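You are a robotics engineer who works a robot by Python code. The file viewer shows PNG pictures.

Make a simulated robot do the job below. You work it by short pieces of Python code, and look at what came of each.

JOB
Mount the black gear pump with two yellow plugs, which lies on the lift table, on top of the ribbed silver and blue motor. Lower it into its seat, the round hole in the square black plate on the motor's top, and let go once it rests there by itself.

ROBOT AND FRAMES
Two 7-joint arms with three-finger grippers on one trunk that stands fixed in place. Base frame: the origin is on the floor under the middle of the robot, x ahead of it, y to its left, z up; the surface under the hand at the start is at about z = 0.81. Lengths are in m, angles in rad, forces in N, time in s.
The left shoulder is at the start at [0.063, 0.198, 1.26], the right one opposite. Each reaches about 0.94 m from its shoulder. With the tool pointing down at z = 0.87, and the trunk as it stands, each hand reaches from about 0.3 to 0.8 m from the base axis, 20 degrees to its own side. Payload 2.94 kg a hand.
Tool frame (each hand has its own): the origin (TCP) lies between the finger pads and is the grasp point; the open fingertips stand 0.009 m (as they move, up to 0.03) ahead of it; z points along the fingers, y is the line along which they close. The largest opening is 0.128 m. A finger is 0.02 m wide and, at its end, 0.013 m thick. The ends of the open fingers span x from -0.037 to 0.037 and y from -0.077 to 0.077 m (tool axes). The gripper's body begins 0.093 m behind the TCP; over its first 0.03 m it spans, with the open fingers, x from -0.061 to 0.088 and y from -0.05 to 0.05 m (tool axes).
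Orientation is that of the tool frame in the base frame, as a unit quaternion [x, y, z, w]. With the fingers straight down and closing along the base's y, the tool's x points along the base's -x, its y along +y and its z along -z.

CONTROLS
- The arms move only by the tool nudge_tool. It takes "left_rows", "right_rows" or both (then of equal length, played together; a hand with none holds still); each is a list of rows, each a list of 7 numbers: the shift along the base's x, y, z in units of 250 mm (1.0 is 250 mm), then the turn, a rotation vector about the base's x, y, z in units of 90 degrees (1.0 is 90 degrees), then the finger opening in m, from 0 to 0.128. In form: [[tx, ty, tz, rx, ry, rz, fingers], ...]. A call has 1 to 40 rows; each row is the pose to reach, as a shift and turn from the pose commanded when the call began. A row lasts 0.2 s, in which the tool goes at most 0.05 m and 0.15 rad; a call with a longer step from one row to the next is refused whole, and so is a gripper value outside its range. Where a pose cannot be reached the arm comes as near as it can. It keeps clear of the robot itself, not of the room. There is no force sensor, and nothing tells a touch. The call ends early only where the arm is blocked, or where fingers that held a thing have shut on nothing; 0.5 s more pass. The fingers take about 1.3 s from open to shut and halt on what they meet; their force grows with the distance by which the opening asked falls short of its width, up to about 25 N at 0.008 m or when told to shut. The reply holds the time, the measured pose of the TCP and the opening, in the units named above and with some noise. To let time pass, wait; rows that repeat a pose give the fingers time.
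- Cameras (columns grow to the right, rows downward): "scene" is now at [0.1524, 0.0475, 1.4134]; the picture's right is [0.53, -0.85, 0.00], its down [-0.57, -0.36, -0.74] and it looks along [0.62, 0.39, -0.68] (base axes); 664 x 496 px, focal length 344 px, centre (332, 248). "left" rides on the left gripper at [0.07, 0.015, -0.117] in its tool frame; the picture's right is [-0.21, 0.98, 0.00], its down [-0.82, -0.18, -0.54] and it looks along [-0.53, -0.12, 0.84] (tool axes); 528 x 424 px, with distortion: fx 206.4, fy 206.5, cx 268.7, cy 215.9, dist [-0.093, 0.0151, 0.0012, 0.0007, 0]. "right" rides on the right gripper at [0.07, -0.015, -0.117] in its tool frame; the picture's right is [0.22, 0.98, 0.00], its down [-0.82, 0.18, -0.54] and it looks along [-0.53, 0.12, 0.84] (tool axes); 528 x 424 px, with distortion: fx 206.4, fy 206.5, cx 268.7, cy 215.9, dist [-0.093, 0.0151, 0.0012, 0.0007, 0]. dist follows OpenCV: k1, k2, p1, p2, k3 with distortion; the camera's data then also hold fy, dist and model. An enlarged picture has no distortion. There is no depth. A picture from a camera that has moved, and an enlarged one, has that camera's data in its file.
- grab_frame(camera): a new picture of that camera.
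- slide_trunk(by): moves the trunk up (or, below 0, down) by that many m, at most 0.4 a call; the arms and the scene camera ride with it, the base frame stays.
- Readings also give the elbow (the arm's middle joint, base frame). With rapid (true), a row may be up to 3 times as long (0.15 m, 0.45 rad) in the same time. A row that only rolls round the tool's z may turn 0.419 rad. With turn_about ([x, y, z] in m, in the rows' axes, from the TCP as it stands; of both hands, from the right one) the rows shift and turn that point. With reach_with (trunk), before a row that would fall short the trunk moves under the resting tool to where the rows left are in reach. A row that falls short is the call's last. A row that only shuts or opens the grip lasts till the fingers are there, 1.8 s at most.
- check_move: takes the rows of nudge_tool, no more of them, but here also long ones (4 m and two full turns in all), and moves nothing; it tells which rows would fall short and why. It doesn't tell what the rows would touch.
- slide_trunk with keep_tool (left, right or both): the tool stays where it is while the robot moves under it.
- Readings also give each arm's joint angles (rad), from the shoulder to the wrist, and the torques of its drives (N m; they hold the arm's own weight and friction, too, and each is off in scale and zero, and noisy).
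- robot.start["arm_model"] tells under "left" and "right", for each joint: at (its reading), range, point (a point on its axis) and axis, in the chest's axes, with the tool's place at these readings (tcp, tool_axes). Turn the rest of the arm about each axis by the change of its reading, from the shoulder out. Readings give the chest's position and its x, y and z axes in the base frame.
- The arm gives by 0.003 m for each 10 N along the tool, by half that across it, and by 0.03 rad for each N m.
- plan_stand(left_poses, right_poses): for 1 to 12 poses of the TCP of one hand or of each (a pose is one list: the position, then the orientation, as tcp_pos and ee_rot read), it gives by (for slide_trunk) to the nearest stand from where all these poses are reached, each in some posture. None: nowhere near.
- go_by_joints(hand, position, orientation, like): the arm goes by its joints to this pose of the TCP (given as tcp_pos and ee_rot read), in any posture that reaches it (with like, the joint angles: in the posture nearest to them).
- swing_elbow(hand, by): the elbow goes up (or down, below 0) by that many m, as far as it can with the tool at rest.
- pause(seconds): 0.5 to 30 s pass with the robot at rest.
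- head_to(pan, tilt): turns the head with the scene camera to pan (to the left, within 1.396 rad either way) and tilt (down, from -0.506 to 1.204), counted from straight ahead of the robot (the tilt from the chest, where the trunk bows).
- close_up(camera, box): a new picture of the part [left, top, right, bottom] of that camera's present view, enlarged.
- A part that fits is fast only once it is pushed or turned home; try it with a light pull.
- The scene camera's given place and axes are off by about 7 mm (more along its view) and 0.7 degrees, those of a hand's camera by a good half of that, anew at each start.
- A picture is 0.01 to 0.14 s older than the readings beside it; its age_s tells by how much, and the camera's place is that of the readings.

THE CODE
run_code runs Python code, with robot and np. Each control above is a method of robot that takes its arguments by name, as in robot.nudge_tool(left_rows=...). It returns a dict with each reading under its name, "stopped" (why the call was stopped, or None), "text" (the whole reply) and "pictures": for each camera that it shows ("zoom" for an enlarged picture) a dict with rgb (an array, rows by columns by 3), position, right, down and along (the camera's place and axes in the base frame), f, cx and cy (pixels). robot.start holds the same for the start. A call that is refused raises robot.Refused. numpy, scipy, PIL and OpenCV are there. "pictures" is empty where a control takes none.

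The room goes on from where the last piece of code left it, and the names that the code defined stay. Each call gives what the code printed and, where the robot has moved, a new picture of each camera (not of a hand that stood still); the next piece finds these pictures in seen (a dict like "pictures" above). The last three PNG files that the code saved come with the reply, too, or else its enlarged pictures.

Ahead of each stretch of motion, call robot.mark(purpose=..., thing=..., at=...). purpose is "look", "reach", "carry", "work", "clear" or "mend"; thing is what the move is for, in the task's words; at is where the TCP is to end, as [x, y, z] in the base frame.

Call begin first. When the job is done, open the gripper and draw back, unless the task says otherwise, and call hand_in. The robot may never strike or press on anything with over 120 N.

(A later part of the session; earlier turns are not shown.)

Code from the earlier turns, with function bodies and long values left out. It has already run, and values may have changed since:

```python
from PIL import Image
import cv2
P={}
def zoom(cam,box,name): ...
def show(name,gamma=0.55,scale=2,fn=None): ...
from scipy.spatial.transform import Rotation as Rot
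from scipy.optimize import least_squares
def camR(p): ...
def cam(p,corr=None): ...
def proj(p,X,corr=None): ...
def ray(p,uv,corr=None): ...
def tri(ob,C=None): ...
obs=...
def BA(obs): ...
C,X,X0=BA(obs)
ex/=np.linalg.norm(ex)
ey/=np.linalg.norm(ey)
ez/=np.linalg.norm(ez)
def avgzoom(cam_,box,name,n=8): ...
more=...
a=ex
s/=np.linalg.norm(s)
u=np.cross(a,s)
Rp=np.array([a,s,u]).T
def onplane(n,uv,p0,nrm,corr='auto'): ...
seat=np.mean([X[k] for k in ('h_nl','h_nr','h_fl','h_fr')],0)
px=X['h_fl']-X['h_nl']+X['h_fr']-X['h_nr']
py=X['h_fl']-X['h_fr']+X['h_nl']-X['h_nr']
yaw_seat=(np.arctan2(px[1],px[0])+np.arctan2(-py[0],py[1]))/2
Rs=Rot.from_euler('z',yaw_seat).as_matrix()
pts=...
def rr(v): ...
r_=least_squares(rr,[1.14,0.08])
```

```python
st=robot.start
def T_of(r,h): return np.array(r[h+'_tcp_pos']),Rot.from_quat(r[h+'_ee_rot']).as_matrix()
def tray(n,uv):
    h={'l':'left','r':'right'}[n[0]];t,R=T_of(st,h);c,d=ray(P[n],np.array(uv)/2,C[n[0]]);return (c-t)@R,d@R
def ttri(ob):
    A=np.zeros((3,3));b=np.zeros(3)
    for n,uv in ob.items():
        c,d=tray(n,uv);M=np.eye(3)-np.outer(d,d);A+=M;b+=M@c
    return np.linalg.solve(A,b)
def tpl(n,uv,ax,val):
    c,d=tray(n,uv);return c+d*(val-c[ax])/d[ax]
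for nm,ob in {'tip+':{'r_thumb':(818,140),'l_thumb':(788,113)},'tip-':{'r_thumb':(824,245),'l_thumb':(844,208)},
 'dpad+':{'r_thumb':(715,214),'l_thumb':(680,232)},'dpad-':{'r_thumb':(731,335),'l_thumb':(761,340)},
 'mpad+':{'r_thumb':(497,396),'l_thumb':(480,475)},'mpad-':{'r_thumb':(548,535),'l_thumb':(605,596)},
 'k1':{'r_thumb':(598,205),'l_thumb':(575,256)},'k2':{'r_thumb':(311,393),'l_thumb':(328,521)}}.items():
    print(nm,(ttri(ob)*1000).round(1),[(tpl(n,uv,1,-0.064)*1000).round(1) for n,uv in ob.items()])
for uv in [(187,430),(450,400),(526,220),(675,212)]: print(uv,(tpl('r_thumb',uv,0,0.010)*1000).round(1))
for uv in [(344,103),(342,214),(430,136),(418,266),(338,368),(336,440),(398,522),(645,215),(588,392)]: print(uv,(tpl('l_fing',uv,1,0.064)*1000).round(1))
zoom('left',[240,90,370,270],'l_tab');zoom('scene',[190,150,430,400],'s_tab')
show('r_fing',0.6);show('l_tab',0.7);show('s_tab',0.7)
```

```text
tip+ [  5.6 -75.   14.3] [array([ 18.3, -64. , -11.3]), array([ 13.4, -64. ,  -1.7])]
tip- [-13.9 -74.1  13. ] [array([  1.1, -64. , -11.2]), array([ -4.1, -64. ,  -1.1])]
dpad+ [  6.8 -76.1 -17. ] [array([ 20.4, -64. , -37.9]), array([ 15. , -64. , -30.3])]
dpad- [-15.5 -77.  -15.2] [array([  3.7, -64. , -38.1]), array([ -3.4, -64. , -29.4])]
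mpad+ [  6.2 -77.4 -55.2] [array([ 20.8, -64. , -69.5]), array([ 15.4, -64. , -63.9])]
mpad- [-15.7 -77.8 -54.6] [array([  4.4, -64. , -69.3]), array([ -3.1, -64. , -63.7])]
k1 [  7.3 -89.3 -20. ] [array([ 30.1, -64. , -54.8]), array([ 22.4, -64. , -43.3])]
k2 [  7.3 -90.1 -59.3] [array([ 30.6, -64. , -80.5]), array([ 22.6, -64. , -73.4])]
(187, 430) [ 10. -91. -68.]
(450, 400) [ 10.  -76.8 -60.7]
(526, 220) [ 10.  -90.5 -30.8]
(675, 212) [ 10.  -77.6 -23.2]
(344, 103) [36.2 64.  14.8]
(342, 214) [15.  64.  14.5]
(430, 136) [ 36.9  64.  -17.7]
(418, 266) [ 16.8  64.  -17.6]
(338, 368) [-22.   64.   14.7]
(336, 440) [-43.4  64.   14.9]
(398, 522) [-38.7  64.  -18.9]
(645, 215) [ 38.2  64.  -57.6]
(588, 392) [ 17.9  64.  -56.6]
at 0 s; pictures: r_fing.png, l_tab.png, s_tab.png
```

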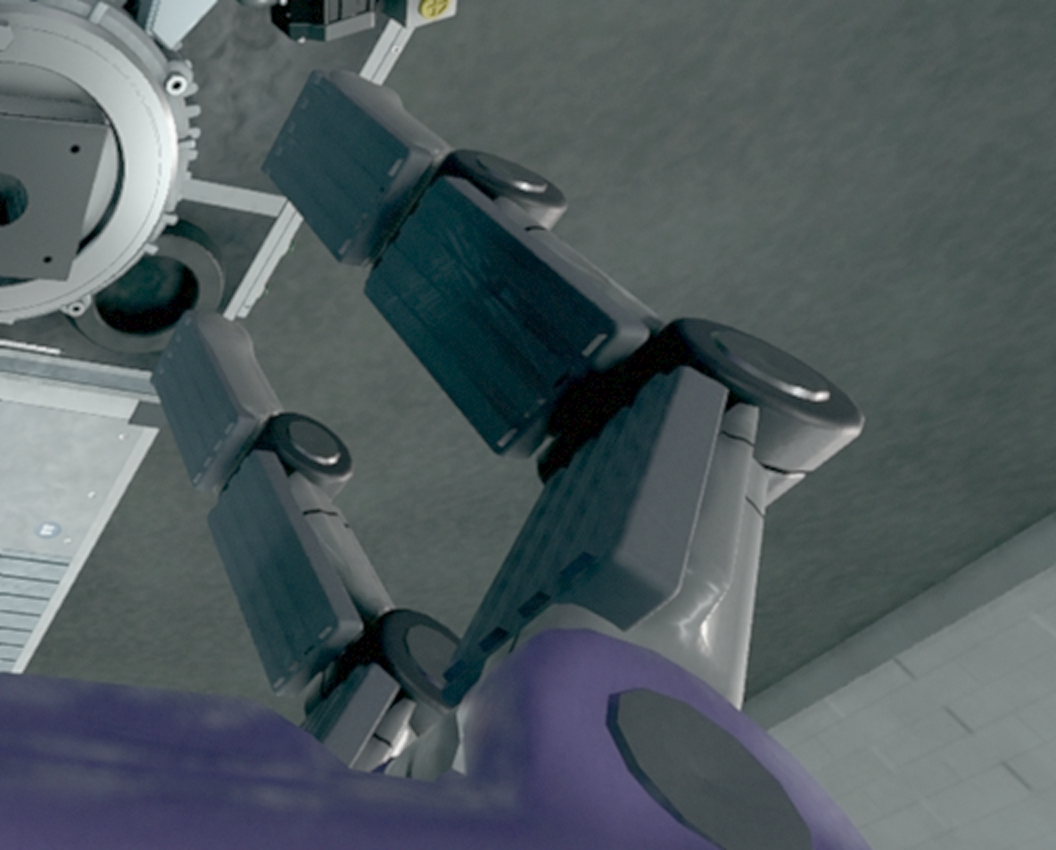

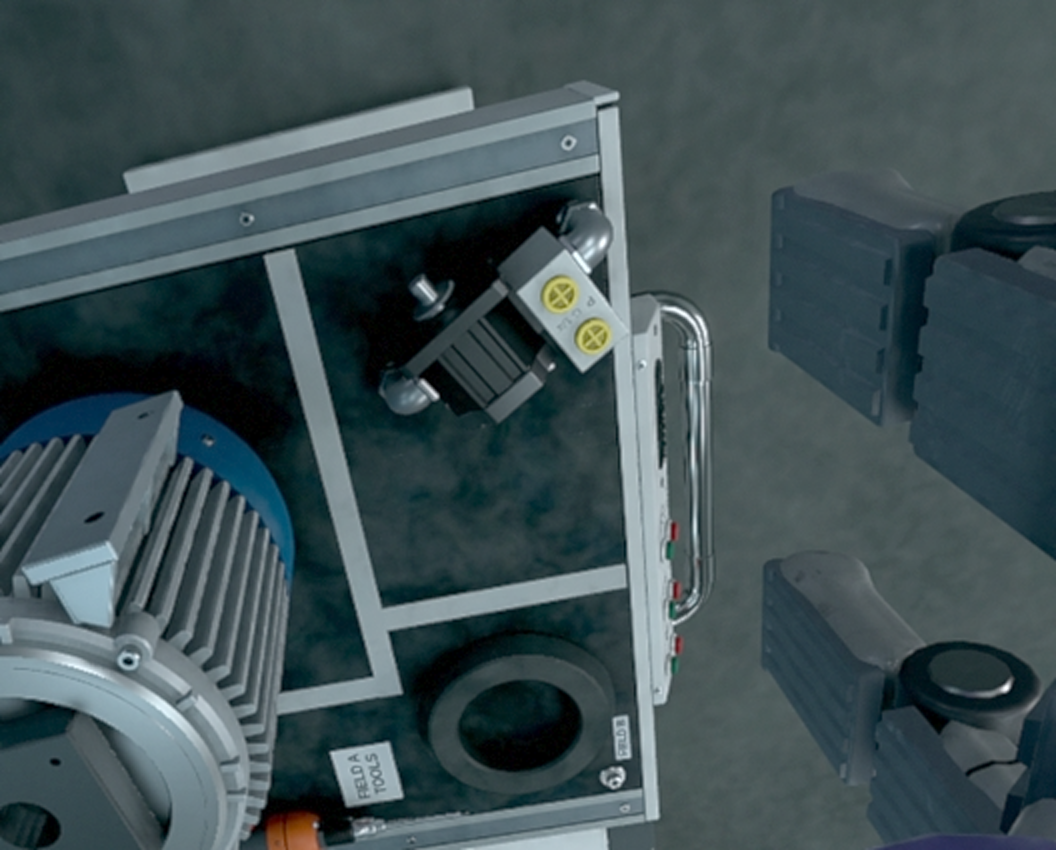

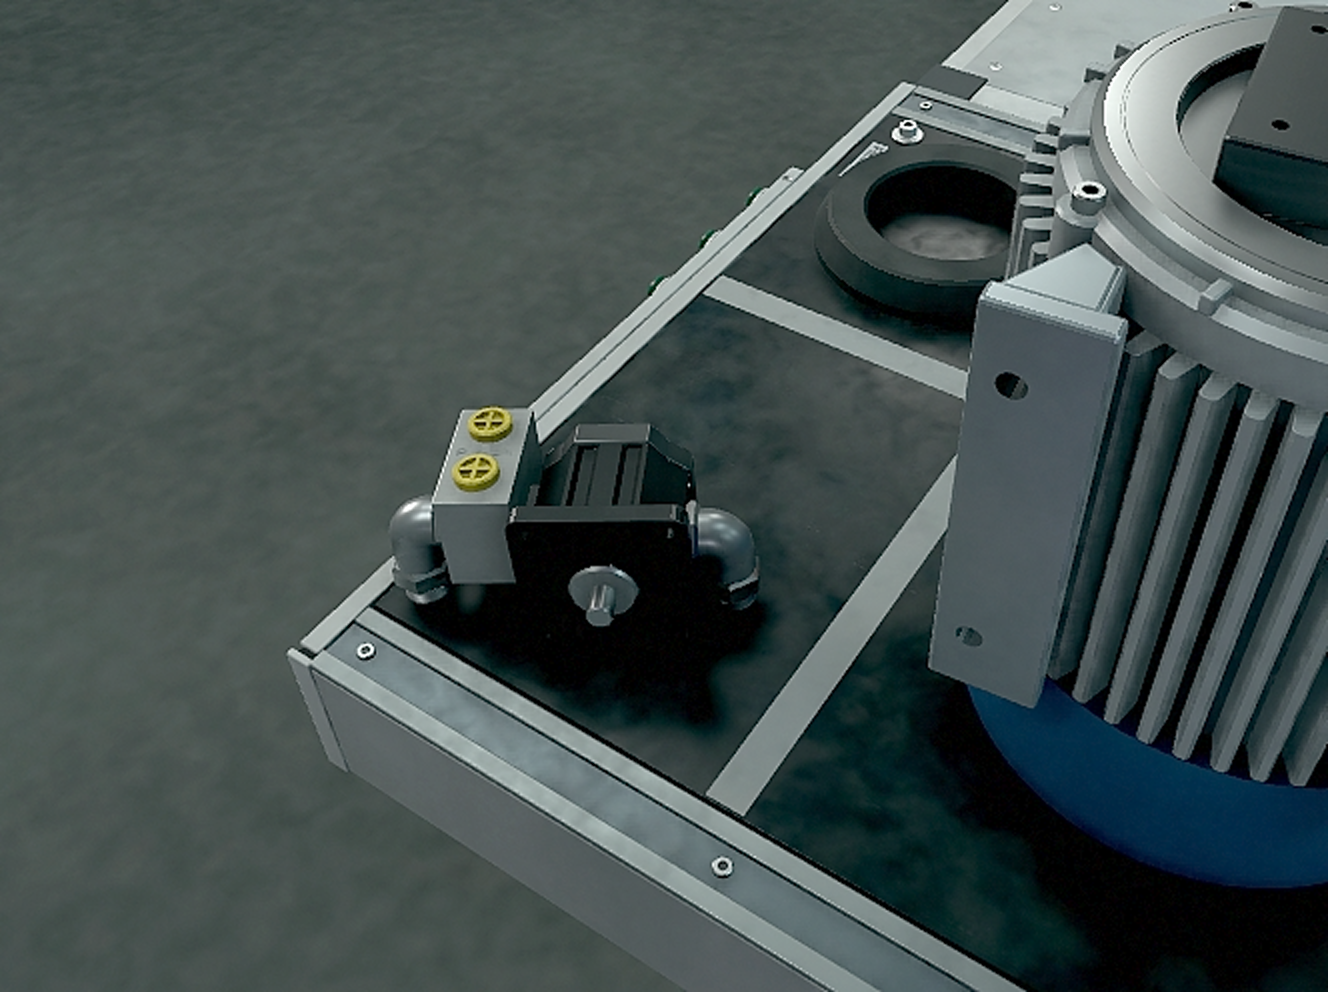

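```python
def terr(ob):
    x=ttri(ob);e=[]
    for n,uv in ob.items():
        c,d=tray(n,uv);v=x-c;e.append(np.linalg.norm(v-(v@d)*d))
    return (x*1000).round(1),np.round(max(e)*1000,2)
for l,r in [((344,103),(316,72)),((342,214),(263,167)),((430,136),(413,157)),((418,266),(343,262)),((338,368),(188,311)),((336,440),(151,375)),((398,522),(200,488)),((645,215),(616,330)),((588,392),(502,455)),((485,443),(312,437)),((541,113),(510,172)),((841,192),(765,360))]:
    print(l,r,terr({'l_fing':l,'r_fing':r}))
for nm,ob in {'tip+':{'r_thumb':(818,140),'l_thumb':(788,113)},'tip-':{'r_thumb':(824,245),'l_thumb':(844,208)},'k2':{'r_thumb':(311,393),'l_thumb':(328,521)}}.items(): print(nm,terr(ob))
for n in ('l_fing','r_fing'):
    t,R=T_of(st,{'l':'left','r':'right'}[n[0]]);print((P[n]['position']-t)@R,R.T@camR(P[n]),tray(n,(0,0))[0])
```

```text
(344, 103) (316, 72) (array([36.7, 62.3, 10.4]), np.float64(0.52))
(342, 214) (263, 167) (array([15.6, 63.3, 12.7]), np.float64(0.16))
(430, 136) (413, 157) (array([ 37.1,  62.3, -21. ]), np.float64(0.88))
(418, 266) (343, 262) (array([ 17.1,  63. , -19.8]), np.float64(0.68))
(338, 368) (188, 311) (array([-20.1,  62.8,  11.3]), np.float64(0.4))
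(336, 440) (151, 375) (array([-41.9,  63.3,  13.1]), np.float64(0.04))
(398, 522) (200, 488) (array([-39.9,  64.2, -18.8]), np.float64(0.79))
(645, 215) (616, 330) (array([ 36. ,  65.8, -55.6]), np.float64(1.03))
(588, 392) (502, 455) (array([ 17.4,  63.6, -57.4]), np.float64(0.85))
(485, 443) (312, 437) (array([-21.3,  78.1, -19.7]), np.float64(0.43))
(541, 113) (510, 172) (array([ 38. ,  75.7, -22.7]), np.float64(0.4))
(841, 192) (765, 360) (array([ 37.1,  78.9, -59.2]), np.float64(0.33))
tip+ (array([  5.6, -75. ,  14.3]), np.float64(0.23))
tip- (array([-13.9, -74.1,  13. ]), np.float64(0.97))
k2 (array([  7.3, -90.1, -59.3]), np.float64(0.42))
[ 0.07    0.0146 -0.1164] [[-0.2131 -0.823  -0.5266]
 [ 0.977  -0.1794 -0.1151]
 [ 0.0003 -0.539   0.8423]] [ 0.0682  0.0148 -0.1171]
[ 0.0704 -0.0174 -0.1178] [[ 0.2149 -0.8214 -0.5284]
 [ 0.9766  0.1798  0.1177]
 [-0.0017 -0.5413  0.8408]] [ 0.0718 -0.0182 -0.1171]
at 0 s; pictures: none, as the robot has not moved
```

```python
# finger features: (finger id, kind, side) -> pixel
fobs=[('T','tip',+1,{'r_thumb':(818,140),'l_thumb':(788,113)}),('T','tip',-1,{'r_thumb':(824,245),'l_thumb':(844,208)}),
('T','dp',+1,{'r_thumb':(715,214),'l_thumb':(680,232)}),('T','dp',-1,{'r_thumb':(731,335),'l_thumb':(761,340)}),
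('T','mp',+1,{'r_thumb':(497,396),'l_thumb':(480,475)}),('T','mp',-1,{'r_thumb':(548,535),'l_thumb':(605,596)}),
('T','k1',1,{'r_thumb':(598,205),'l_thumb':(575,256)}),('T','k2',1,{'r_thumb':(311,393),'l_thumb':(328,521)}),
('A','tip',1,{'l_fing':(344,103),'r_fing':(316,72)}),('A','tip',-1,{'l_fing':(342,214),'r_fing':(263,167)}),
('A','dp',1,{'l_fing':(434,136),'r_fing':(413,157)}),('A','dp',-1,{'l_fing':(418,266),'r_fing':(343,262)}),
('B','tip',1,{'l_fing':(338,368),'r_fing':(188,311)}),('B','tip',-1,{'l_fing':(336,440),'r_fing':(151,375)}),
('B','dp',-1,{'l_fing':(398,522),'r_fing':(200,488)}),('A','mp',1,{'l_fing':(645,215),'r_fing':(616,330)}),('A','mp',-1,{'l_fing':(588,392),'r_fing':(502,455)}),
('B','k1',1,{'l_fing':(485,443),'r_fing':(312,437)}),('A','k1',1,{'l_fing':(541,113),'r_fing':(510,172)}),('A','k2',1,{'l_fing':(841,192),'r_fing':(765,360)})]
def fpt(g,f,k,sd):
    w,xc,zt,zd,zm,yt,yd,ym,xk1,yk1,zk1,xk2,yk2,zk2=g
    x0={'T':0,'A':xc,'B':-xc}[f];sy=-1 if f=='T' else 1
    return np.array({'tip':(x0+sd*w,sy*yt,zt),'dp':(x0+sd*w,sy*yd,zd),'mp':(x0+sd*w,sy*ym,zm),'k1':(x0+xk1,sy*yk1,zk1),'k2':(x0+xk2,sy*yk2,zk2)}[k])
g0=np.array([10,27,9,-20,-57,64,64,64,11,77,-24,11,78,-60])/1000
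obs2=dict(obs);obs2.update({k:more[k] for k in ('cov_fl','cov_fr','cov_bl','cov_br','fh_l')})
def BA2(obs):
    names=list(obs);X0=np.array([tri(obs[n]) for n in names])
    def res(v):
        C={k:v[6*i:6*i+6] for i,k in enumerate('slr')};g=v[18:32];X=v[32:].reshape(-1,3);r=[]
        for n,x in zip(names,X):
            for im,uv in obs[n].items():
                r+=list((proj(P[im],x,C[im[0]])[0]-np.array(uv)/2)/0.7)
        for f,k,sd,ob in fobs:
            for im,uv in ob.items():
                t,R=T_of(st,{'l':'left','r':'right'}[im[0]])
                r+=list((proj(P[im],t+R@fpt(g,f,k,sd),C[im[0]])[0]-np.array(uv)/2)/1.3)
        r+=list(C['s']/np.array([.005,.005,.008,.008,.008,.008]))
        for k in 'lr': r+=list(C[k]/np.array([.003,.003,.005,.005,.005,.005]))
        r+=[(g[2]-.009)/.0007,(g[5]-.064)/.0004,(g[0]+g[1]-.037)/.0005]
        return np.array(r)
    s=least_squares(res,np.r_[np.zeros(18),g0,X0.ravel()],x_scale=0.001)
    C={k:s.x[6*i:6*i+6] for i,k in enumerate('slr')}
    print('cost',s.cost,len(s.fun),np.abs(s.fun).max());print(C);print((s.x[18:32]*1000).round(1))
    return C,dict(zip(names,s.x[32:].reshape(-1,3))),s.x[18:32]
Cold,Xold=C,X
C,X,gf=BA2(obs2)
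for n in more:
    if n not in X: X[n]=tri(more[n],C)
for n in X: print(n,X[n],Xold[n])
```

```text
cost 52.26307346899845 215 2.387820470058273
{'s': array([-0.0058, -0.0005,  0.0069, -0.0034, -0.0094,  0.    ]), 'l': array([ 0.0044,  0.0002,  0.0039, -0.0034,  0.001 ,  0.0038]), 'r': array([ 0.0055, -0.0023,  0.005 , -0.0028,  0.    ,  0.0026])}
[  9.6  27.1   8.8 -19.2 -55.3  64.3  66.   66.7  10.8  77.5 -22.7  10.5  79.1 -58.7]
h_nl [0.5878 0.1207 1.1584] [0.5871 0.115  1.1608]
h_nr [0.5952 0.0472 1.1585] [0.5948 0.0411 1.161 ]
h_fl [0.6611 0.1283 1.1587] [0.6607 0.1228 1.1609]
h_fr [0.6685 0.0548 1.1588] [0.6684 0.0489 1.1612]
eye_fl [0.7098 0.1667 1.137 ] [0.7095 0.1615 1.1391]
eye_fr [0.7069 0.0058 1.1368] [ 0.7072 -0.0004  1.139 ]
plug_n [0.4858 0.4395 0.9024] [0.4831 0.4339 0.9041]
plug_f [0.5194 0.459  0.8992] [0.5167 0.4535 0.9008]
b_no [0.4593 0.4466 0.8962] [0.4565 0.4409 0.8978]
b_ni [0.4787 0.4126 0.8986] [0.4761 0.407  0.9002]
b_fo [0.5236 0.4838 0.8914] [0.5209 0.4783 0.893 ]
b_fi [0.5437 0.4508 0.8925] [0.5411 0.4452 0.8941]
tip [0.4675 0.3503 0.8608] [0.4649 0.3443 0.8624]
rivet [0.4119 0.4698 0.81  ] [0.4087 0.4638 0.8117]
b_nob [0.4559 0.4416 0.8401] [0.453  0.4357 0.8417]
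cov_fl [0.5362 0.4153 0.8919] [0.5337 0.4098 0.8935]
cov_fr [0.5556 0.3815 0.8939] [0.5533 0.376  0.8955]
cov_bl [0.548  0.4218 0.8923] [0.5455 0.4163 0.8939]
cov_br [0.5679 0.3885 0.8938] [0.5656 0.3829 0.8954]
fh_l [0.4693 0.3958 0.8942] [0.4666 0.39   0.8959]
fl_fl [0.4698 0.3984 0.9016] [0.4671 0.3927 0.9032]
fl_bl [0.4784 0.4035 0.9017] [0.4758 0.3979 0.9033]
fl_fr [0.5101 0.3318 0.9033] [0.5078 0.3261 0.9049]
fl_br [0.5193 0.337  0.9031] [0.517  0.3313 0.9047]
spig [0.4826 0.359  0.86  ] [0.48   0.3531 0.8616]
elbR [0.549  0.3319 0.8584] [0.5468 0.326  0.8599]
elbL [0.4657 0.4698 0.866 ] [0.4628 0.464  0.8676]
at 0 s; pictures: none, as the robot has not moved
```

```python
from scipy.optimize import minimize
def clip(poly,n,d):
    out=[]
    for i in range(len(poly)):
        p,q=poly[i],poly[(i+1)%len(poly)];a_,b_=p@n-d,q@n-d
        if a_<=0: out.append(p)
        if a_*b_<0: out.append(p+(q-p)*a_/(a_-b_))
    return out
def patch(T,x,z,xc,L):
    poly=[T+x*(xc-10),T+x*(xc+10),T+x*(xc+10)-z*L,T+x*(xc-10)-z*L]
    for n,d in [((1,0),85.5),((-1,0),-46.6),((0,1),42.5),((0,-1),14)]:
        poly=clip(poly,np.array(n,float),d)
        if not poly: return []
    return poly
def area(p):
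    p=np.array(p);return 0 if len(p)<3 else abs(np.sum(p[:,0]*np.roll(p[:,1],1)-p[:,1]*np.roll(p[:,0],1)))/2
def cap(phi,T,L=28,com=19):
    f=np.radians(phi);x=np.array([np.cos(f),-np.sin(f)]);z=np.array([-np.sin(f),-np.cos(f)]);pts=[];N=[];ar=[]
    for xc,F in((0,25),(27,12.5),(-27,12.5)):
        p=patch(T,x,z,xc,L);ar.append(round(area(p)))
        if len(p)<3: return 0,ar
        pts+=p;N+=[F/len(p)]*len(p)
    pts=np.array(pts);N=np.array(N)
    r=minimize(lambda c:(N*np.linalg.norm(pts-c,axis=1)).sum()/abs(c[0]-com),[80,14],method='Nelder-Mead')
    return round(r.fun,1),ar
for phi in (30,45,55,65,75,90):
    for Tu in (-4,0,4,8,12,16):
        T=np.array([55+10*np.cos(np.radians(phi)),Tu]);print(phi,T.round(1),cap(phi,T),cap(phi,T,3)[0])
AM=st['arm_model']['left'];chestR=np.array(st['chest axes']).T;chestp=np.array(st['chest position'])
def FK(q,cp=None,cR=None):
    cp=chestp if cp is None else cp;cR=chestR if cR is None else cR
    R=np.eye(3);t=np.zeros(3);pts=[]
    for i in range(7):
        p=np.array(AM['point'][i]);ax=np.array(AM['axis'][i]);ax=ax/np.linalg.norm(ax);pts.append(cp+cR@(R@p+t))
        Ri=Rot.from_rotvec(ax*(q[i]-AM['at'][i])).as_matrix();t=R@(p-Ri@p)+t;R=R@Ri
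    return cp+cR@(R@np.array(AM['tcp'])+t),cR@R@np.array(AM['tool_axes']).T,np.array(pts)
print(FK(st['left_joint angles']))
```

```text
30 [63.7 -4. ] (np.float64(17.5), [559, 53, 302]) 13.9
30 [63.7  0. ] (np.float64(17.4), [559, 58, 302]) 14.0
30 [63.7  4. ] (np.float64(17.4), [559, 58, 290]) 14.0
30 [63.7  8. ] (np.float64(17.0), [559, 58, 251]) 14.0
30 [63.7 12. ] (np.float64(17.0), [559, 58, 190]) 14.0
30 [63.7 16. ] (np.float64(16.9), [550, 58, 134]) 14.0
45 [62.1 -4. ] (np.float64(16.7), [548, 44, 446]) 14.1
45 [62.1  0. ] (np.float64(17.5), [548, 86, 434]) 14.7
45 [62.1  4. ] (np.float64(17.6), [548, 115, 390]) 15.3
45 [62.1  8. ] (np.float64(17.4), [548, 129, 317]) 16.2
45 [62.1 12. ] (np.float64(17.1), [548, 130, 229]) 15.9
45 [62.1 16. ] (np.float64(17.3), [548, 130, 149]) 15.9
55 [60.7 -4. ] (np.float64(16.4), [544, 31, 507]) 0
55 [60.7  0. ] (np.float64(17.4), [544, 80, 491]) 15.4
55 [60.7  4. ] (np.float64(17.6), [544, 134, 441]) 16.0
55 [60.7  8. ] (np.float64(17.4), [544, 177, 357]) 16.6
55 [60.7 12. ] (np.float64(17.5), [544, 209, 255]) 17.2
55 [60.7 16. ] (np.float64(18.3), [544, 226, 154]) 18.2
65 [59.2 -4. ] (np.float64(16.2), [546, 13, 548]) 0
65 [59.2  0. ] (np.float64(17.0), [546, 60, 537]) 0
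65 [59.2  4. ] (np.float64(17.8), [546, 133, 487]) 17.4
65 [59.2  8. ] (np.float64(17.6), [546, 201, 394]) 18.0
65 [59.2 12. ] (np.float64(17.7), [546, 261, 281]) 18.7
65 [59.2 16. ] (np.float64(18.0), [546, 312, 161]) 18.5
75 [57.6 -4. ] (0, [554, 0]) 0
75 [57.6  0. ] (np.float64(16.4), [554, 28, 560]) 0
75 [57.6  4. ] (np.float64(17.6), [554, 111, 520]) 18.8
75 [57.6  8. ] (np.float64(17.3), [554, 201, 419]) 19.1
75 [57.6 12. ] (np.float64(17.2), [554, 287, 303]) 19.1
75 [57.6 16. ] (np.float64(17.2), [554, 369, 187]) 19.1
90 [55. -4.] (0, [560, 0]) 0
90 [55.  0.] (0, [560, 0]) 0
90 [55.  4.] (np.float64(19.2), [560, 28, 560]) 20.1
90 [55.  8.] (np.float64(19.3), [560, 140, 490]) 20.3
90 [55. 12.] (np.float64(19.2), [560, 252, 378]) 20.2
90 [55. 16.] (np.float64(19.2), [560, 364, 266]) 20.2
(array([0.3674, 0.3241, 1.403 ]), array([[-1.0001,  0.0001,  0.0021],
       [ 0.0001,  1.    , -0.0007],
       [-0.0021, -0.0007, -1.0001]]), array([[0.0544, 0.1266, 1.2621],
       [0.0641, 0.1989, 1.2606],
       [0.0717, 0.288 , 1.3233],
       [0.113 , 0.4829, 1.4852],
       [0.1983, 0.4479, 1.5488],
       [0.3669, 0.3243, 1.641 ],
       [0.367 , 0.3243, 1.586 ]]))
at 0 s; pictures: none, as the robot has not moved
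```

```python
# rigid pump model fitted to all three views
M={'tip':(0,0,0),'plug_n':(57.5,66,48.6),'plug_f':(96.5,66,48.6),'b_no':(38.5,85.5,42.4),'b_ni':(38.5,46.6,42.4),'b_fo':(113.5,85.5,42.4),'b_fi':(113.5,46.6,42.4),'b_nob':(38.5,85.5,-14.2)}
def model(g):
    a0,a1,s0,s1,u1,u0,pa,pb,pu,af,hh,ca,cb,cs,cu,fb,fs,fu,asp=g
    return {'tip':(0,0,0),'plug_n':(pa,(s0+s1)/2,pu),'plug_f':(pb,(s0+s1)/2,pu),'b_no':(a0,s1,u1),'b_ni':(a0,s0,u1),'b_fo':(a1,s1,u1),'b_fi':(a1,s0,u1),'b_nob':(a0,s1,u0),
    'fh_l':(af,hh,hh),'fh_r':(af,-hh,hh),'cov_fl':(ca,cs,cu),'cov_fr':(ca,-cs,cu),'cov_bl':(cb,cs,cu),'cov_br':(cb,-cs,cu),
    'fl_fl':(af,fs,fu),'fl_fr':(af,-fs,fu),'fl_bl':(fb,fs,fu),'fl_br':(fb,-fs,fu),'spig':(asp,0,0)}
gp0=np.array([38.5,113.5,46.6,85.5,42.4,-14.2,57.5,96.5,48.6,24,37,90,103.5,19.5,39.5,34,39,44,17.5])
pobs={**obs,**more,'fh_r':{'s_pump':(900,599)}}
def res(v):
    R=Rot.from_rotvec(v[3:6]).as_matrix();m=model(v[6:]);r=[]
    for n in m:
        for im,uv in pobs[n].items(): r+=list(proj(P[im],v[:3]+R@np.array(m[n])/1000,C[im[0]])[0]-np.array(uv)/2)
    return r
f_=least_squares(res,np.r_[X['tip'],Rot.from_matrix(Rp).as_rotvec(),gp0],x_scale='jac',loss='soft_l1')
tp=f_.x[:3];Rp=Rot.from_rotvec(f_.x[3:6]).as_matrix();gp=f_.x[6:];print(tp,Rp,gp.round(1),np.std(f_.fun),sep='\n')
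for ob in [{'s_pump':(192,724),'l_pump':(768,132)},{'s_pump':(192,724),'r_pump':(806,205)},{'s_pump':(277,700),'l_pump':(697,152)},{'s_pump':(963,378),'r_pump':(272,622),'l_pump':(418,776)}]:
    print(((tri(ob,C)-tp)@Rp*1000).round(1))
seat=np.mean([X[k] for k in ('h_nl','h_nr','h_fl','h_fr')],0)
px=X['h_fl']-X['h_nl']+X['h_fr']-X['h_nr'];py=X['h_fl']-X['h_fr']+X['h_nl']-X['h_nr']
yaw_seat=(np.arctan2(px[1],px[0])+np.arctan2(-py[0],py[1]))/2;print(seat,np.degrees(yaw_seat))
def grasp_in_pump(phi,Tu,ext=26.5):
    f=np.radians(phi);x=np.array([0,np.cos(f),-np.sin(f)]);z=np.array([0,-np.sin(f),-np.cos(f)]);y=np.array([1.,0,0])
    T=np.array([(gp[0]+gp[1])/2,55+10*np.cos(f),Tu]);return (T-ext*z)/1000,np.array([x,y,z]).T
def pump_seated(k,h=0):
    sg=yaw_seat+k*np.pi/2;s=np.array([np.cos(sg),np.sin(sg),0]);a=np.array([0,0,1.]);R=np.array([a,s,np.cross(a,s)]).T
    return seat+np.array([0,0,h-gp[9]/1000]),R
lo,hi=np.array(AM['range']).T
def IK(t,R,q0,w=0.01):
    def r(q):
        p,Q,_=FK(q);return np.r_[(p-t)*10,Rot.from_matrix(Q@R.T).as_rotvec()*3,w*(q-q0)]
    s=least_squares(r,np.clip(q0,lo+.011,hi-.011),bounds=(lo+.01,hi-.01));return s.x,np.linalg.norm(s.fun[:6])
q0=np.array(st['left_joint angles'])
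for phi in (45,55,65):
    tg,Rg=grasp_in_pump(phi,8);G=(tp+Rp@tg,Rp@Rg);q,e=IK(*G,q0);print(phi,G[0],q,e,FK(q)[2][3])
    poses=[list(G[0])+list(Rot.from_matrix(G[1]).as_quat())]
    for k in (1,2):
        t,R=pump_seated(k);F=(t+R@tg,R@Rg);q2,e=IK(*F,q);print('   ',k,F[0],q2,e,FK(q2)[2][3])
        print('   ',robot.plan_stand(left_poses=poses+[list(F[0])+list(Rot.from_matrix(F[1]).as_quat())])['text'])
```

```text
[0.4676 0.3503 0.8605]
[[ 0.8584 -0.5103  0.0529]
 [ 0.5062  0.8592  0.0744]
 [-0.0834 -0.0371  0.9958]]
[ 37.9 113.6  46.4  85.2  43.2 -14.2  57.4  96.5  49.1  22.5  36.8  88.4 103.   19.4  40.7  33.7  39.2  44.8  17.8]
0.9079996375720075
[ 60.5 119.3 -36.5]
[ 43.  109.8 -10.5]
[ 46.1  98.9 -17. ]
[102.6 -40.8  19.9]
[0.6281 0.0877 1.1586] 5.840309476465302
45 [0.4928 0.46   0.8778] [ 0.2756  1.0574  0.1911  1.3194  1.8649 -1.3592 -1.357 ] 0.00011891476128592904 [0.0969 0.514  1.0786]
    1 [0.5933 0.1654 1.2119] [ 0.5432  0.7363  0.2031  2.2285  1.1667 -0.7501 -1.7186] 7.222106276265889e-05 [0.1733 0.4292 0.9985]
    by: -0.1
    2 [0.5505 0.0529 1.2119] [ 1.1017 -0.0037 -0.6412  1.881  -1.4123 -1.9971 -0.8624] 0.0001563688911756889 [0.3116 0.1141 0.9982]
    by: -0.1
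55 [0.4918 0.4612 0.8743] [ 0.2944  0.9581  0.2756  1.2077  1.9326 -1.4309 -1.4838] 0.00012963280712574858 [0.0976 0.4958 1.0504]
    1 [0.5967 0.1674 1.2119] [ 0.599   0.6975  0.2676  2.0921  1.5137 -0.8803 -2.0369] 5.0625086973645304e-05 [0.1914 0.4165 0.9955]
    by: -0.1
    2 [0.5485 0.0563 1.2119] [ 1.0888  0.1155 -0.7145  2.0451 -1.2391 -1.9971 -0.8609] 0.0001562506269161983 [0.3197 0.1554 0.996 ]
    by: -0.1
65 [0.4912 0.4616 0.8702] [ 0.3365  0.8726  0.3457  1.0732  1.9947 -1.5189 -1.6012] 0.0001464345923736416 [0.1068 0.477  1.0276]
    1 [0.6006 0.1686 1.2119] [ 0.6925  0.6351  0.327   1.9393  1.7082 -1.099  -2.2333] 4.382859414648336e-05 [0.2222 0.3934 0.9934]
    by: -0.2
    2 [0.5473 0.0602 1.2119] [ 1.0906  0.2533 -0.7691  2.1977 -1.0434 -1.9971 -0.8165] 0.00016192599804367802 [0.3302 0.2028 1.0028]
    by: -0.1
at 0 s; pictures: scene
```

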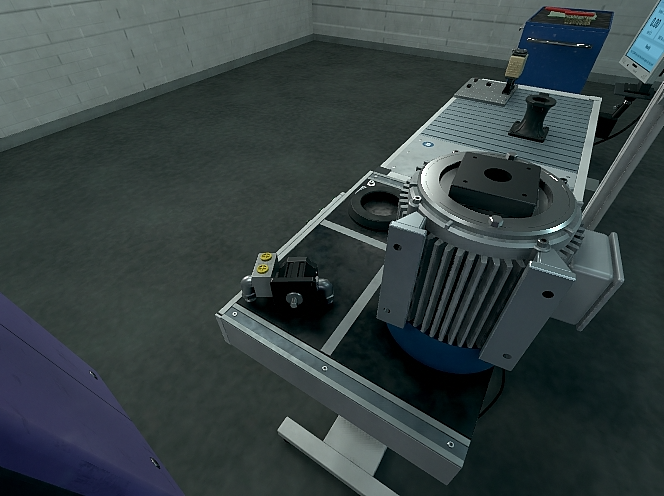

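```python
def rows_from(cur,poses,op):
    ops=np.broadcast_to(op,(len(poses),))
    return [[*map(float,(t-cur[0])/0.25),*map(float,Rot.from_matrix(R@cur[1].T).as_rotvec()/(np.pi/2)),float(o)] for (t,R),o in zip(poses,ops)]
def pq(T): return [float(v) for v in list(T[0])+list(Rot.from_matrix(T[1]).as_quat())]
cur=T_of(st,'left')
for phi in (35,45,55):
    tg,Rg=grasp_in_pump(phi,8);G=(tp+Rp@tg,Rp@Rg);t,R=pump_seated(1);F=(t+R@tg,R@Rg)
    pre=(G[0]-0.08*G[1][:,2],G[1])
    print(phi,[robot.plan_stand(left_poses=[pq(T)])['text'] for T in (pre,G,F)])
    print(robot.check_move(left_rows=rows_from(cur,[pre,G,(G[0]+[0,0,0.1],G[1]),(np.array([0.55,0.35,1.26]),F[1]),F],0.1))['text'])
```

```text
35 ['by: -0.1', 'by: -0.1', 'by: 0.0']
every row is in reach
45 ['by: -0.1', 'by: -0.1', 'by: 0.0']
every row is in reach
55 ['by: -0.2', 'by: -0.1', 'by: 0.0']
every row is in reach
at 0 s; pictures: scene
```

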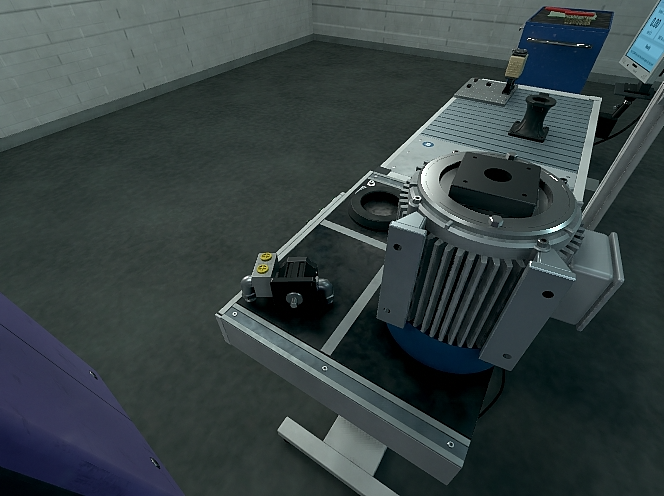

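```python
from scipy.spatial.transform import Slerp
def ease(n):
    t=np.arange(1,n+1)/n;return t*t*(3-2*t)
def line(A,B,n):
    e=ease(n);sl=Slerp([0,1],Rot.from_matrix([A[1],B[1]]))
    return [(A[0]+(B[0]-A[0])*k,sl(k).as_matrix()) for k in e]
def steps(cur,poses):
    ps=[cur]+list(poses)
    return max(np.linalg.norm(b[0]-a[0]) for a,b in zip(ps,ps[1:])),max(Rot.from_matrix(b[1]@a[1].T).magnitude() for a,b in zip(ps,ps[1:]))
cmd=T_of(st,'left');log=[]
def go(poses,op,check=True):
    global cmd,last
    rows=rows_from(cmd,poses,op)
    if check:
        c=robot.check_move(left_rows=rows)['text']
        if 'every row is in reach' not in c: print('NOT MOVED:',c);return None
    last=robot.nudge_tool(left_rows=rows);log.append(last);cmd=poses[-1]
    m=T_of(last,'left');print(last['text']);print('stopped',last['stopped'],'err mm',((m[0]-cmd[0])*1000).round(1),'deg',np.degrees(Rot.from_matrix(m[1]@cmd[1].T).as_rotvec()).round(2))
    return last
phi=55
tg,Rg=grasp_in_pump(phi,9);G=(tp+Rp@tg,Rp@Rg);pre=(G[0]-0.06*G[1][:,2],G[1])
ps=line(cmd,pre,18);print(steps(cmd,ps))
robot.mark(purpose='reach',thing='black gear pump',at=[float(v) for v in G[0]])
r=go(ps,0.128+(0.100-0.128)*ease(18))
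```

```text
(np.float64(0.04457172821876562), 0.11415710438425121)
time: 4.1
left_tcp_pos: [0.4689, 0.5063, 0.9077]
left_ee_rot: [0.417, 0.772, -0.269, 0.398]
left_opening: 0.1005
left_joint angles: [0.328, 0.906, 0.531, 1.157, 1.773, -1.663, -1.464]
left_joint torques: [9.12, 18.35, 7.48, 5.73, 1.28, 0.13, -0.03]
left_elbow: [0.0971, 0.4877, 1.0377]
right_tcp_pos: [0.4877, 0.0074, 1.41]
right_ee_rot: [0.001, 1.0, 0.0, 0.0]
right_opening: 0.1279
right_joint angles: [2.585, 0.885, -1.4, 1.393, -0.922, 1.894, -1.958]
right_joint torques: [19.14, 5.47, 9.13, -5.83, 0.13, -0.18, 0.11]
right_elbow: [0.348, -0.2716, 1.5276]
left joints allow a turn about the tool's z of: [1.396, -4.887]
trunk travel left (down, up): [-0.473, 0.074]
chest position: [0.0346, -0.0003, 1.2676]
chest axes: [[0.9308, 0.0, -0.3656], [0.0, 1.0, 0.0001], [0.3656, -0.0001, 0.9308]]
head pan, tilt: [0.56, 0.745]
stopped None err mm [ 0.3  0.3 -0. ] deg [-0.12 -0.07  0.12]
at 4 s; pictures: scene, left
```

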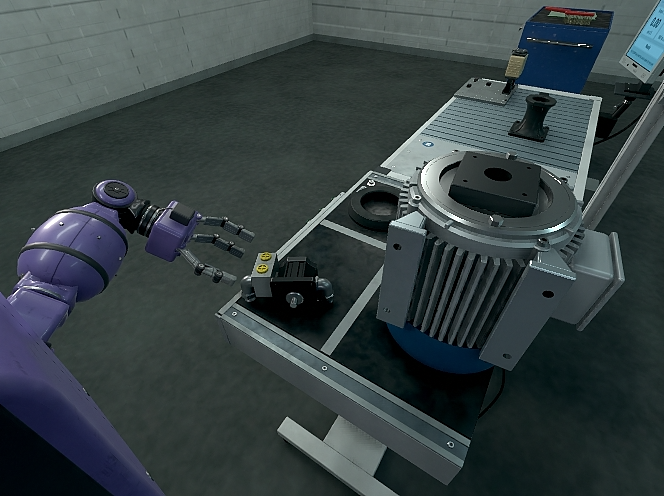

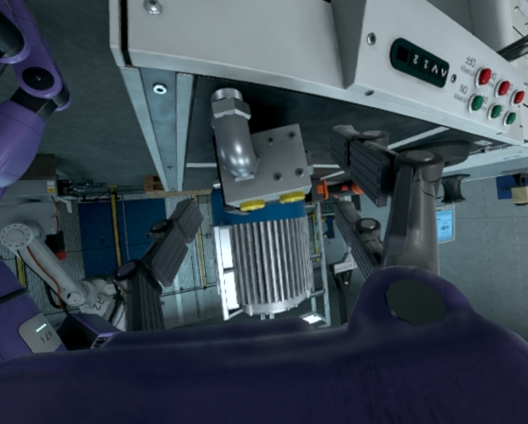

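```python
zoom('left',[160,75,380,252],'l_pre');zoom('scene',[140,190,340,339],'s_pre');zoom('scene',[185,205,290,300],'s_pre2')
def box_edges(lo_,hi_):
    E=[];import itertools
    for ax in range(3):
        for b in itertools.product((0,1),repeat=2):
            p=np.zeros(3);o=[i for i in range(3) if i!=ax]
            for i,k in zip(o,b): p[i]=(lo_,hi_)[k][i]
            q=p.copy();p[ax]=lo_[ax];q[ax]=hi_[ax];E.append(np.array([p,q]))
    return E
def circ(a,r,s=0,u=0):
    t=np.linspace(0,2*np.pi,40);return np.c_[np.full(40,a),s+r*np.cos(t),u+r*np.sin(t)]
def pump_lines(t,R):
    L=box_edges((gp[0],gp[2],gp[5]),(gp[1],gp[3],gp[4]))+box_edges((gp[9],-44.7,-44.7),(gp[15],44.7,44.7))+[circ(0,7),circ(gp[18],18)]
    return [t+(l/1000)@R.T for l in L]
def finger_lines(T,op,ext):
    L=[]
    for x0,sy in ((0,-1),(27,1),(-27,1)):
        L.append(np.array([[x0-9.6,sy*op/2,ext],[x0+9.6,sy*op/2,ext],[x0+9.6,sy*(op/2+1.5),ext-28],[x0-9.6,sy*(op/2+1.5),ext-28],[x0-9.6,sy*op/2,ext]]))
    return [T[0]+(l/1000)@T[1].T for l in L]
def overlay(name,lines,gamma=0.6,corr='auto'):
    p=P[name];im=(255*(p['rgb']/255.)**gamma).astype(np.uint8);im=cv2.resize(im,None,fx=2,fy=2,interpolation=cv2.INTER_CUBIC)
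    for l in lines:
        uv=proj(p,l,C[name[0]] if isinstance(corr,str) else corr)*2-0.5
        cv2.polylines(im,[np.round(uv*16).astype(np.int32)],False,(255,0,0),1,cv2.LINE_AA,4)
    Image.fromarray(im).save(name+'_o.png')
Tpre=T_of(last,'left')
L=pump_lines(tp,Rp)+finger_lines(Tpre,100.5,21)
overlay('l_pre',L);overlay('s_pre',L);overlay('s_pre2',L)
for n in ('l_pre','s_pre'): print(P[n]['position'],P[n]['along'])
print((P['l_pre']['position']-Tpre[0])@Tpre[1])
```

```text
[0.4112 0.6311 0.9104] [ 0.4055 -0.9141 -0.0042]
[0.153  0.0474 1.4124] [ 0.6227  0.3913 -0.6776]
[ 0.0707  0.0137 -0.1172]
at 4 s; pictures: l_pre_o.png, s_pre_o.png, s_pre2_o.png
```

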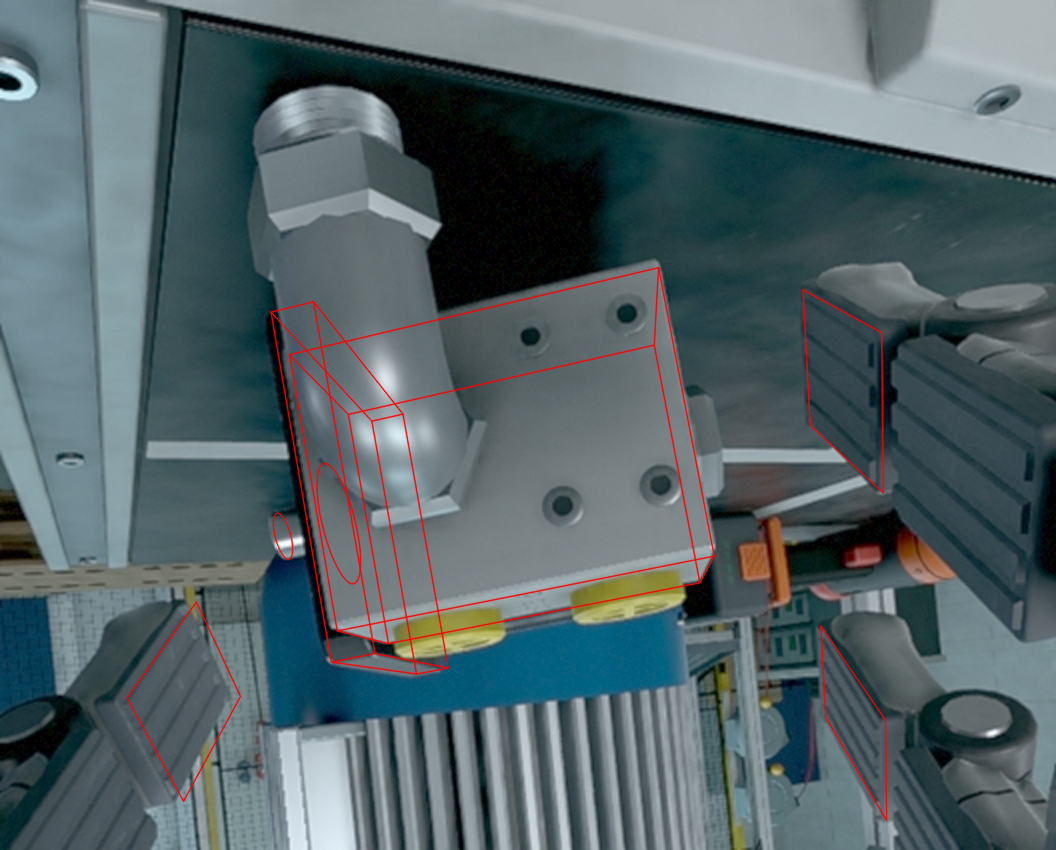

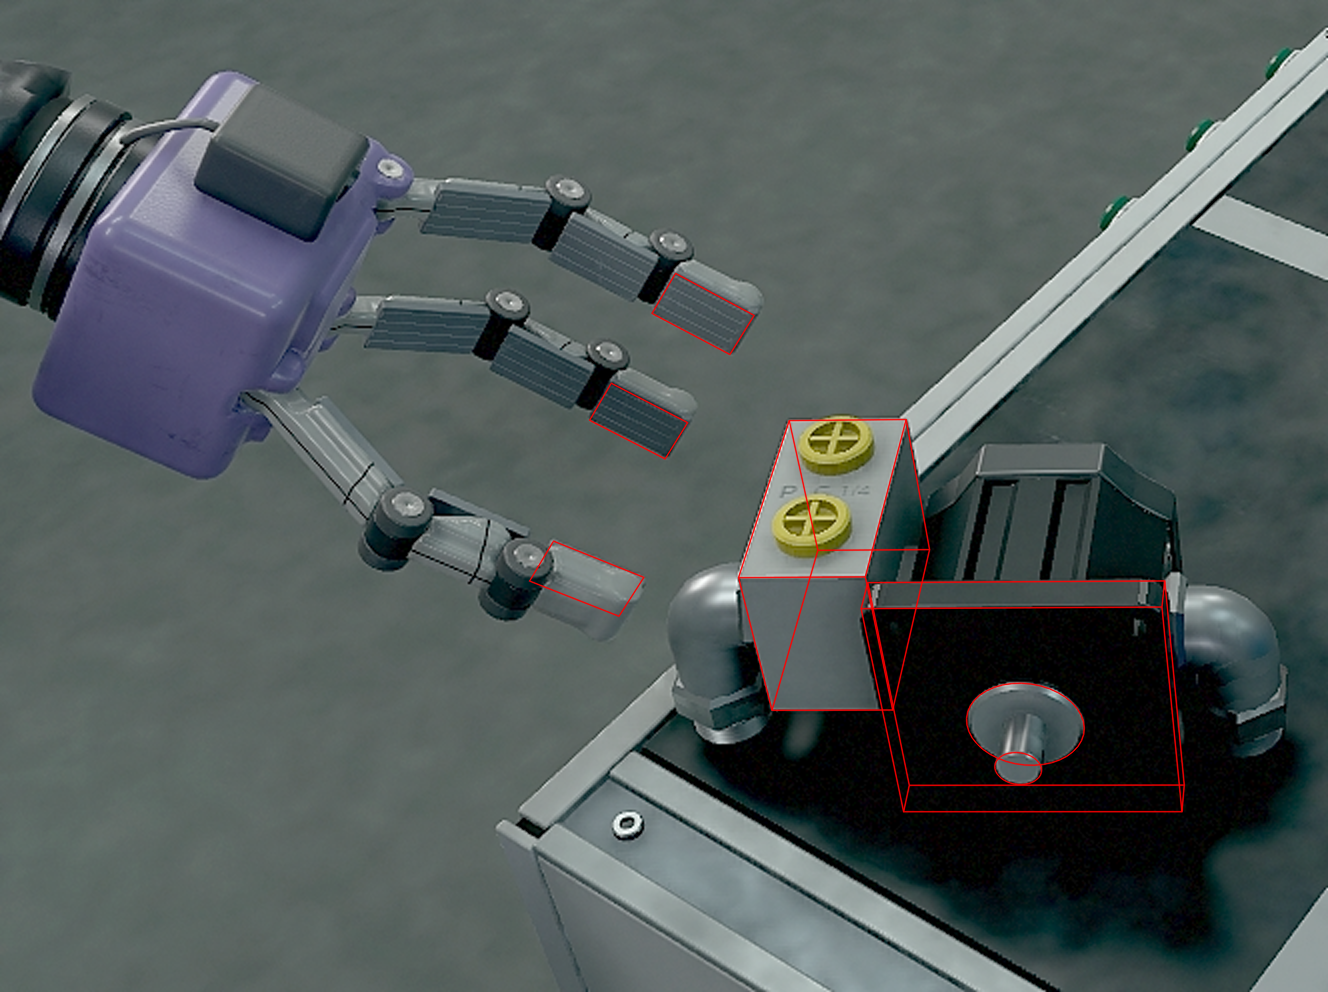

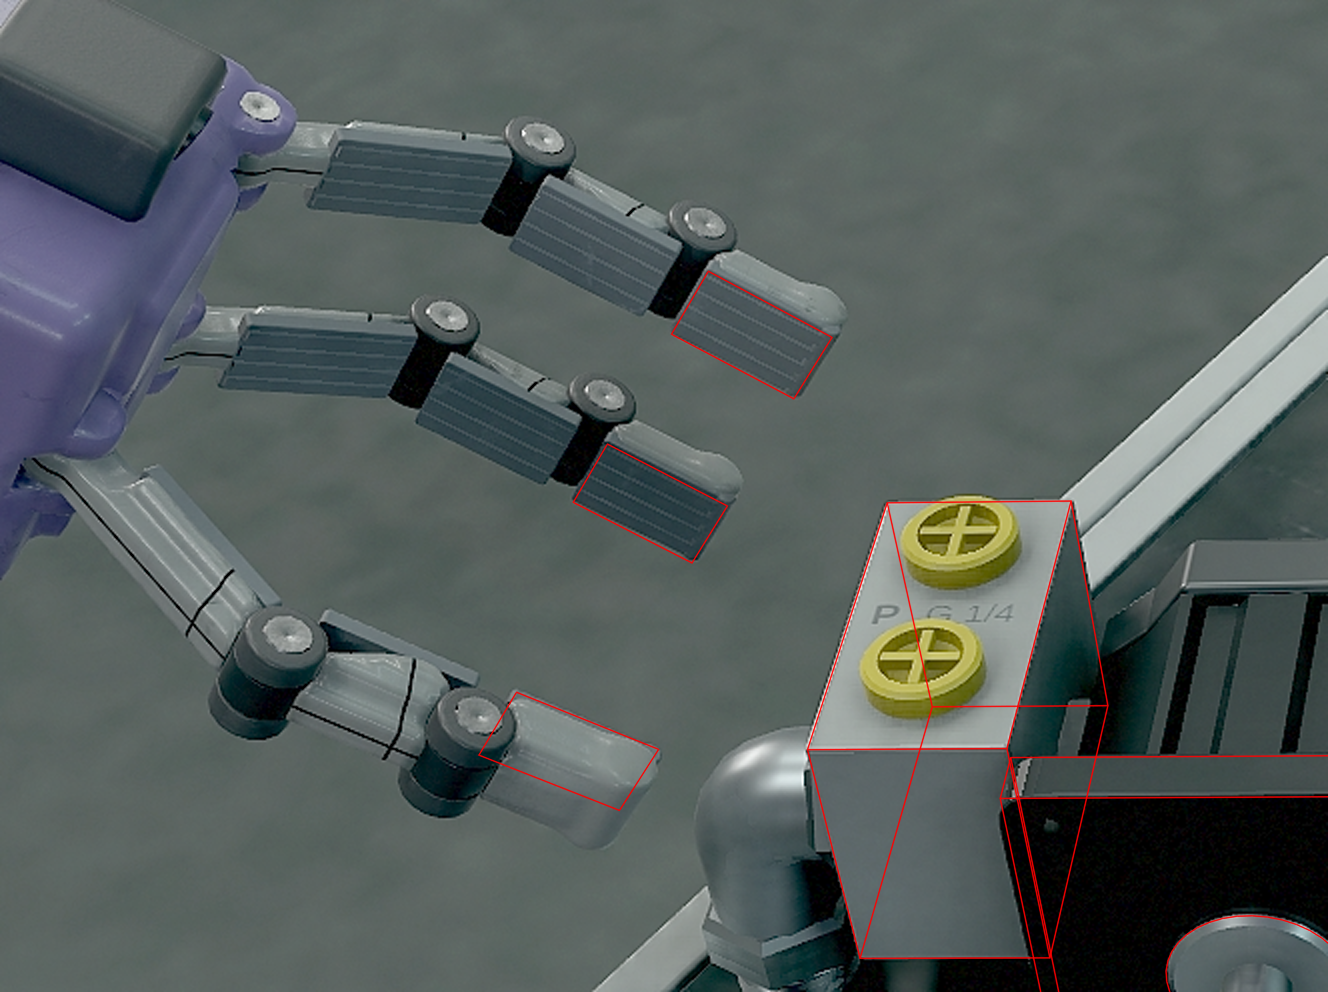

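```python
zoom('left',[250,115,338,205],'l_hex');overlay('l_hex',L,0.8)
for uv in [(690,385),(708,392),(716,420),(722,455),(722,492),(705,497)]:
    print(uv,[((onplane('l_pre',uv,tp+Rp@np.array([0,s_/1000,0]),Rp[:,1])-tp)@Rp*1000).round(1) for s_ in (56,66,76)])
for uv in [(659,260),(714,548),(334,627),(531,336),(626,314),(563,505),(660,484)]:
    print(uv,((onplane('l_pre',uv,tp+Rp@np.array([0,gp[3]/1000,0]),Rp[:,1])-tp)@Rp*1000).round(1))
def tool(x,T): return ((x-T[0])@T[1]*1000).round(1)
# knuckle centres from the scene camera, on their known side planes
for nm,uv,x0 in [('Tk1',(477,715),-10.8),('Tk2',(287,634),-10.5),('Bk1',(703,222),-37.9),('Bk2',(542,137),-37.6),('B0',(260,105),-40),('Ak1',(604,394),16.3),('Ak2',(446,315),16.6)]:
    print(nm,tool(onplane('s_pre2',uv,Tpre[0]+Tpre[1][:,0]*x0/1000,Tpre[1][:,0]),Tpre))
for uv,x0 in [((184,603),9.6),((229,699),-9.6),((112,703),9.6),((168,803),-9.6)]:
    print(tool(onplane('l_pre',uv,Tpre[0]+Tpre[1][:,0]*x0/1000,Tpre[1][:,0]),Tpre))
for c_ in [(0.088,0.05,-0.093),(0.088,-0.05,-0.093),(0.037,0.063,0.022),(0.037,0.038,0.027)]: print(G[0]+G[1]@np.array(c_))
```

```text
(690, 385) [array([118.8,  56. ,   0.1]), array([117.6,  66. ,   3.4]), array([116.4,  76. ,   6.7])]
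(708, 392) [array([122.4,  56. ,   2.5]), array([121. ,  66. ,   5.7]), array([119.6,  76. ,   8.9])]
(716, 420) [array([122.9,  56. ,   9.1]), array([121.5,  66. ,  12. ]), array([120.1,  76. ,  14.8])]
(722, 455) [array([122.7,  56. ,  17.1]), array([121.3,  66. ,  19.6]), array([119.9,  76. ,  22.1])]
(722, 492) [array([121.2,  56. ,  25.3]), array([119.9,  66. ,  27.4]), array([118.5,  76. ,  29.4])]
(705, 497) [array([117.4,  56. ,  25.6]), array([116.2,  66. ,  27.7]), array([115.1,  76. ,  29.7])]
(659, 260) [114.   85.2 -15.7]
(714, 548) [113.8  85.2  41.6]
(334, 627) [37.4 85.2 42.2]
(531, 336) [86.9 85.2 -6.7]
(626, 314) [105.8  85.2  -6.7]
(563, 505) [87.  85.2 27.5]
(660, 484) [106.1  85.2  27.4]
Tk1 [-10.8 -62.2 -12. ]
Tk2 [-10.5 -62.6 -47.9]
Bk1 [-37.9  63.9 -11.9]
Bk2 [-37.6  65.8 -47.7]
B0 [-40.   32.3 -96.4]
Ak1 [ 16.3  64.6 -11.8]
Ak2 [ 16.6  65.9 -47.9]
[  9.6 -52.7  21.6]
[ -9.6 -52.4  20.9]
[  9.6 -53.8  -7.6]
[ -9.6 -54.4  -6.7]
[0.4691 0.594  0.8477]
[0.3833 0.5434 0.8561]
[0.542  0.4927 0.8271]
[0.5225 0.4763 0.8265]
at 4 s; pictures: l_hex_o.png
```

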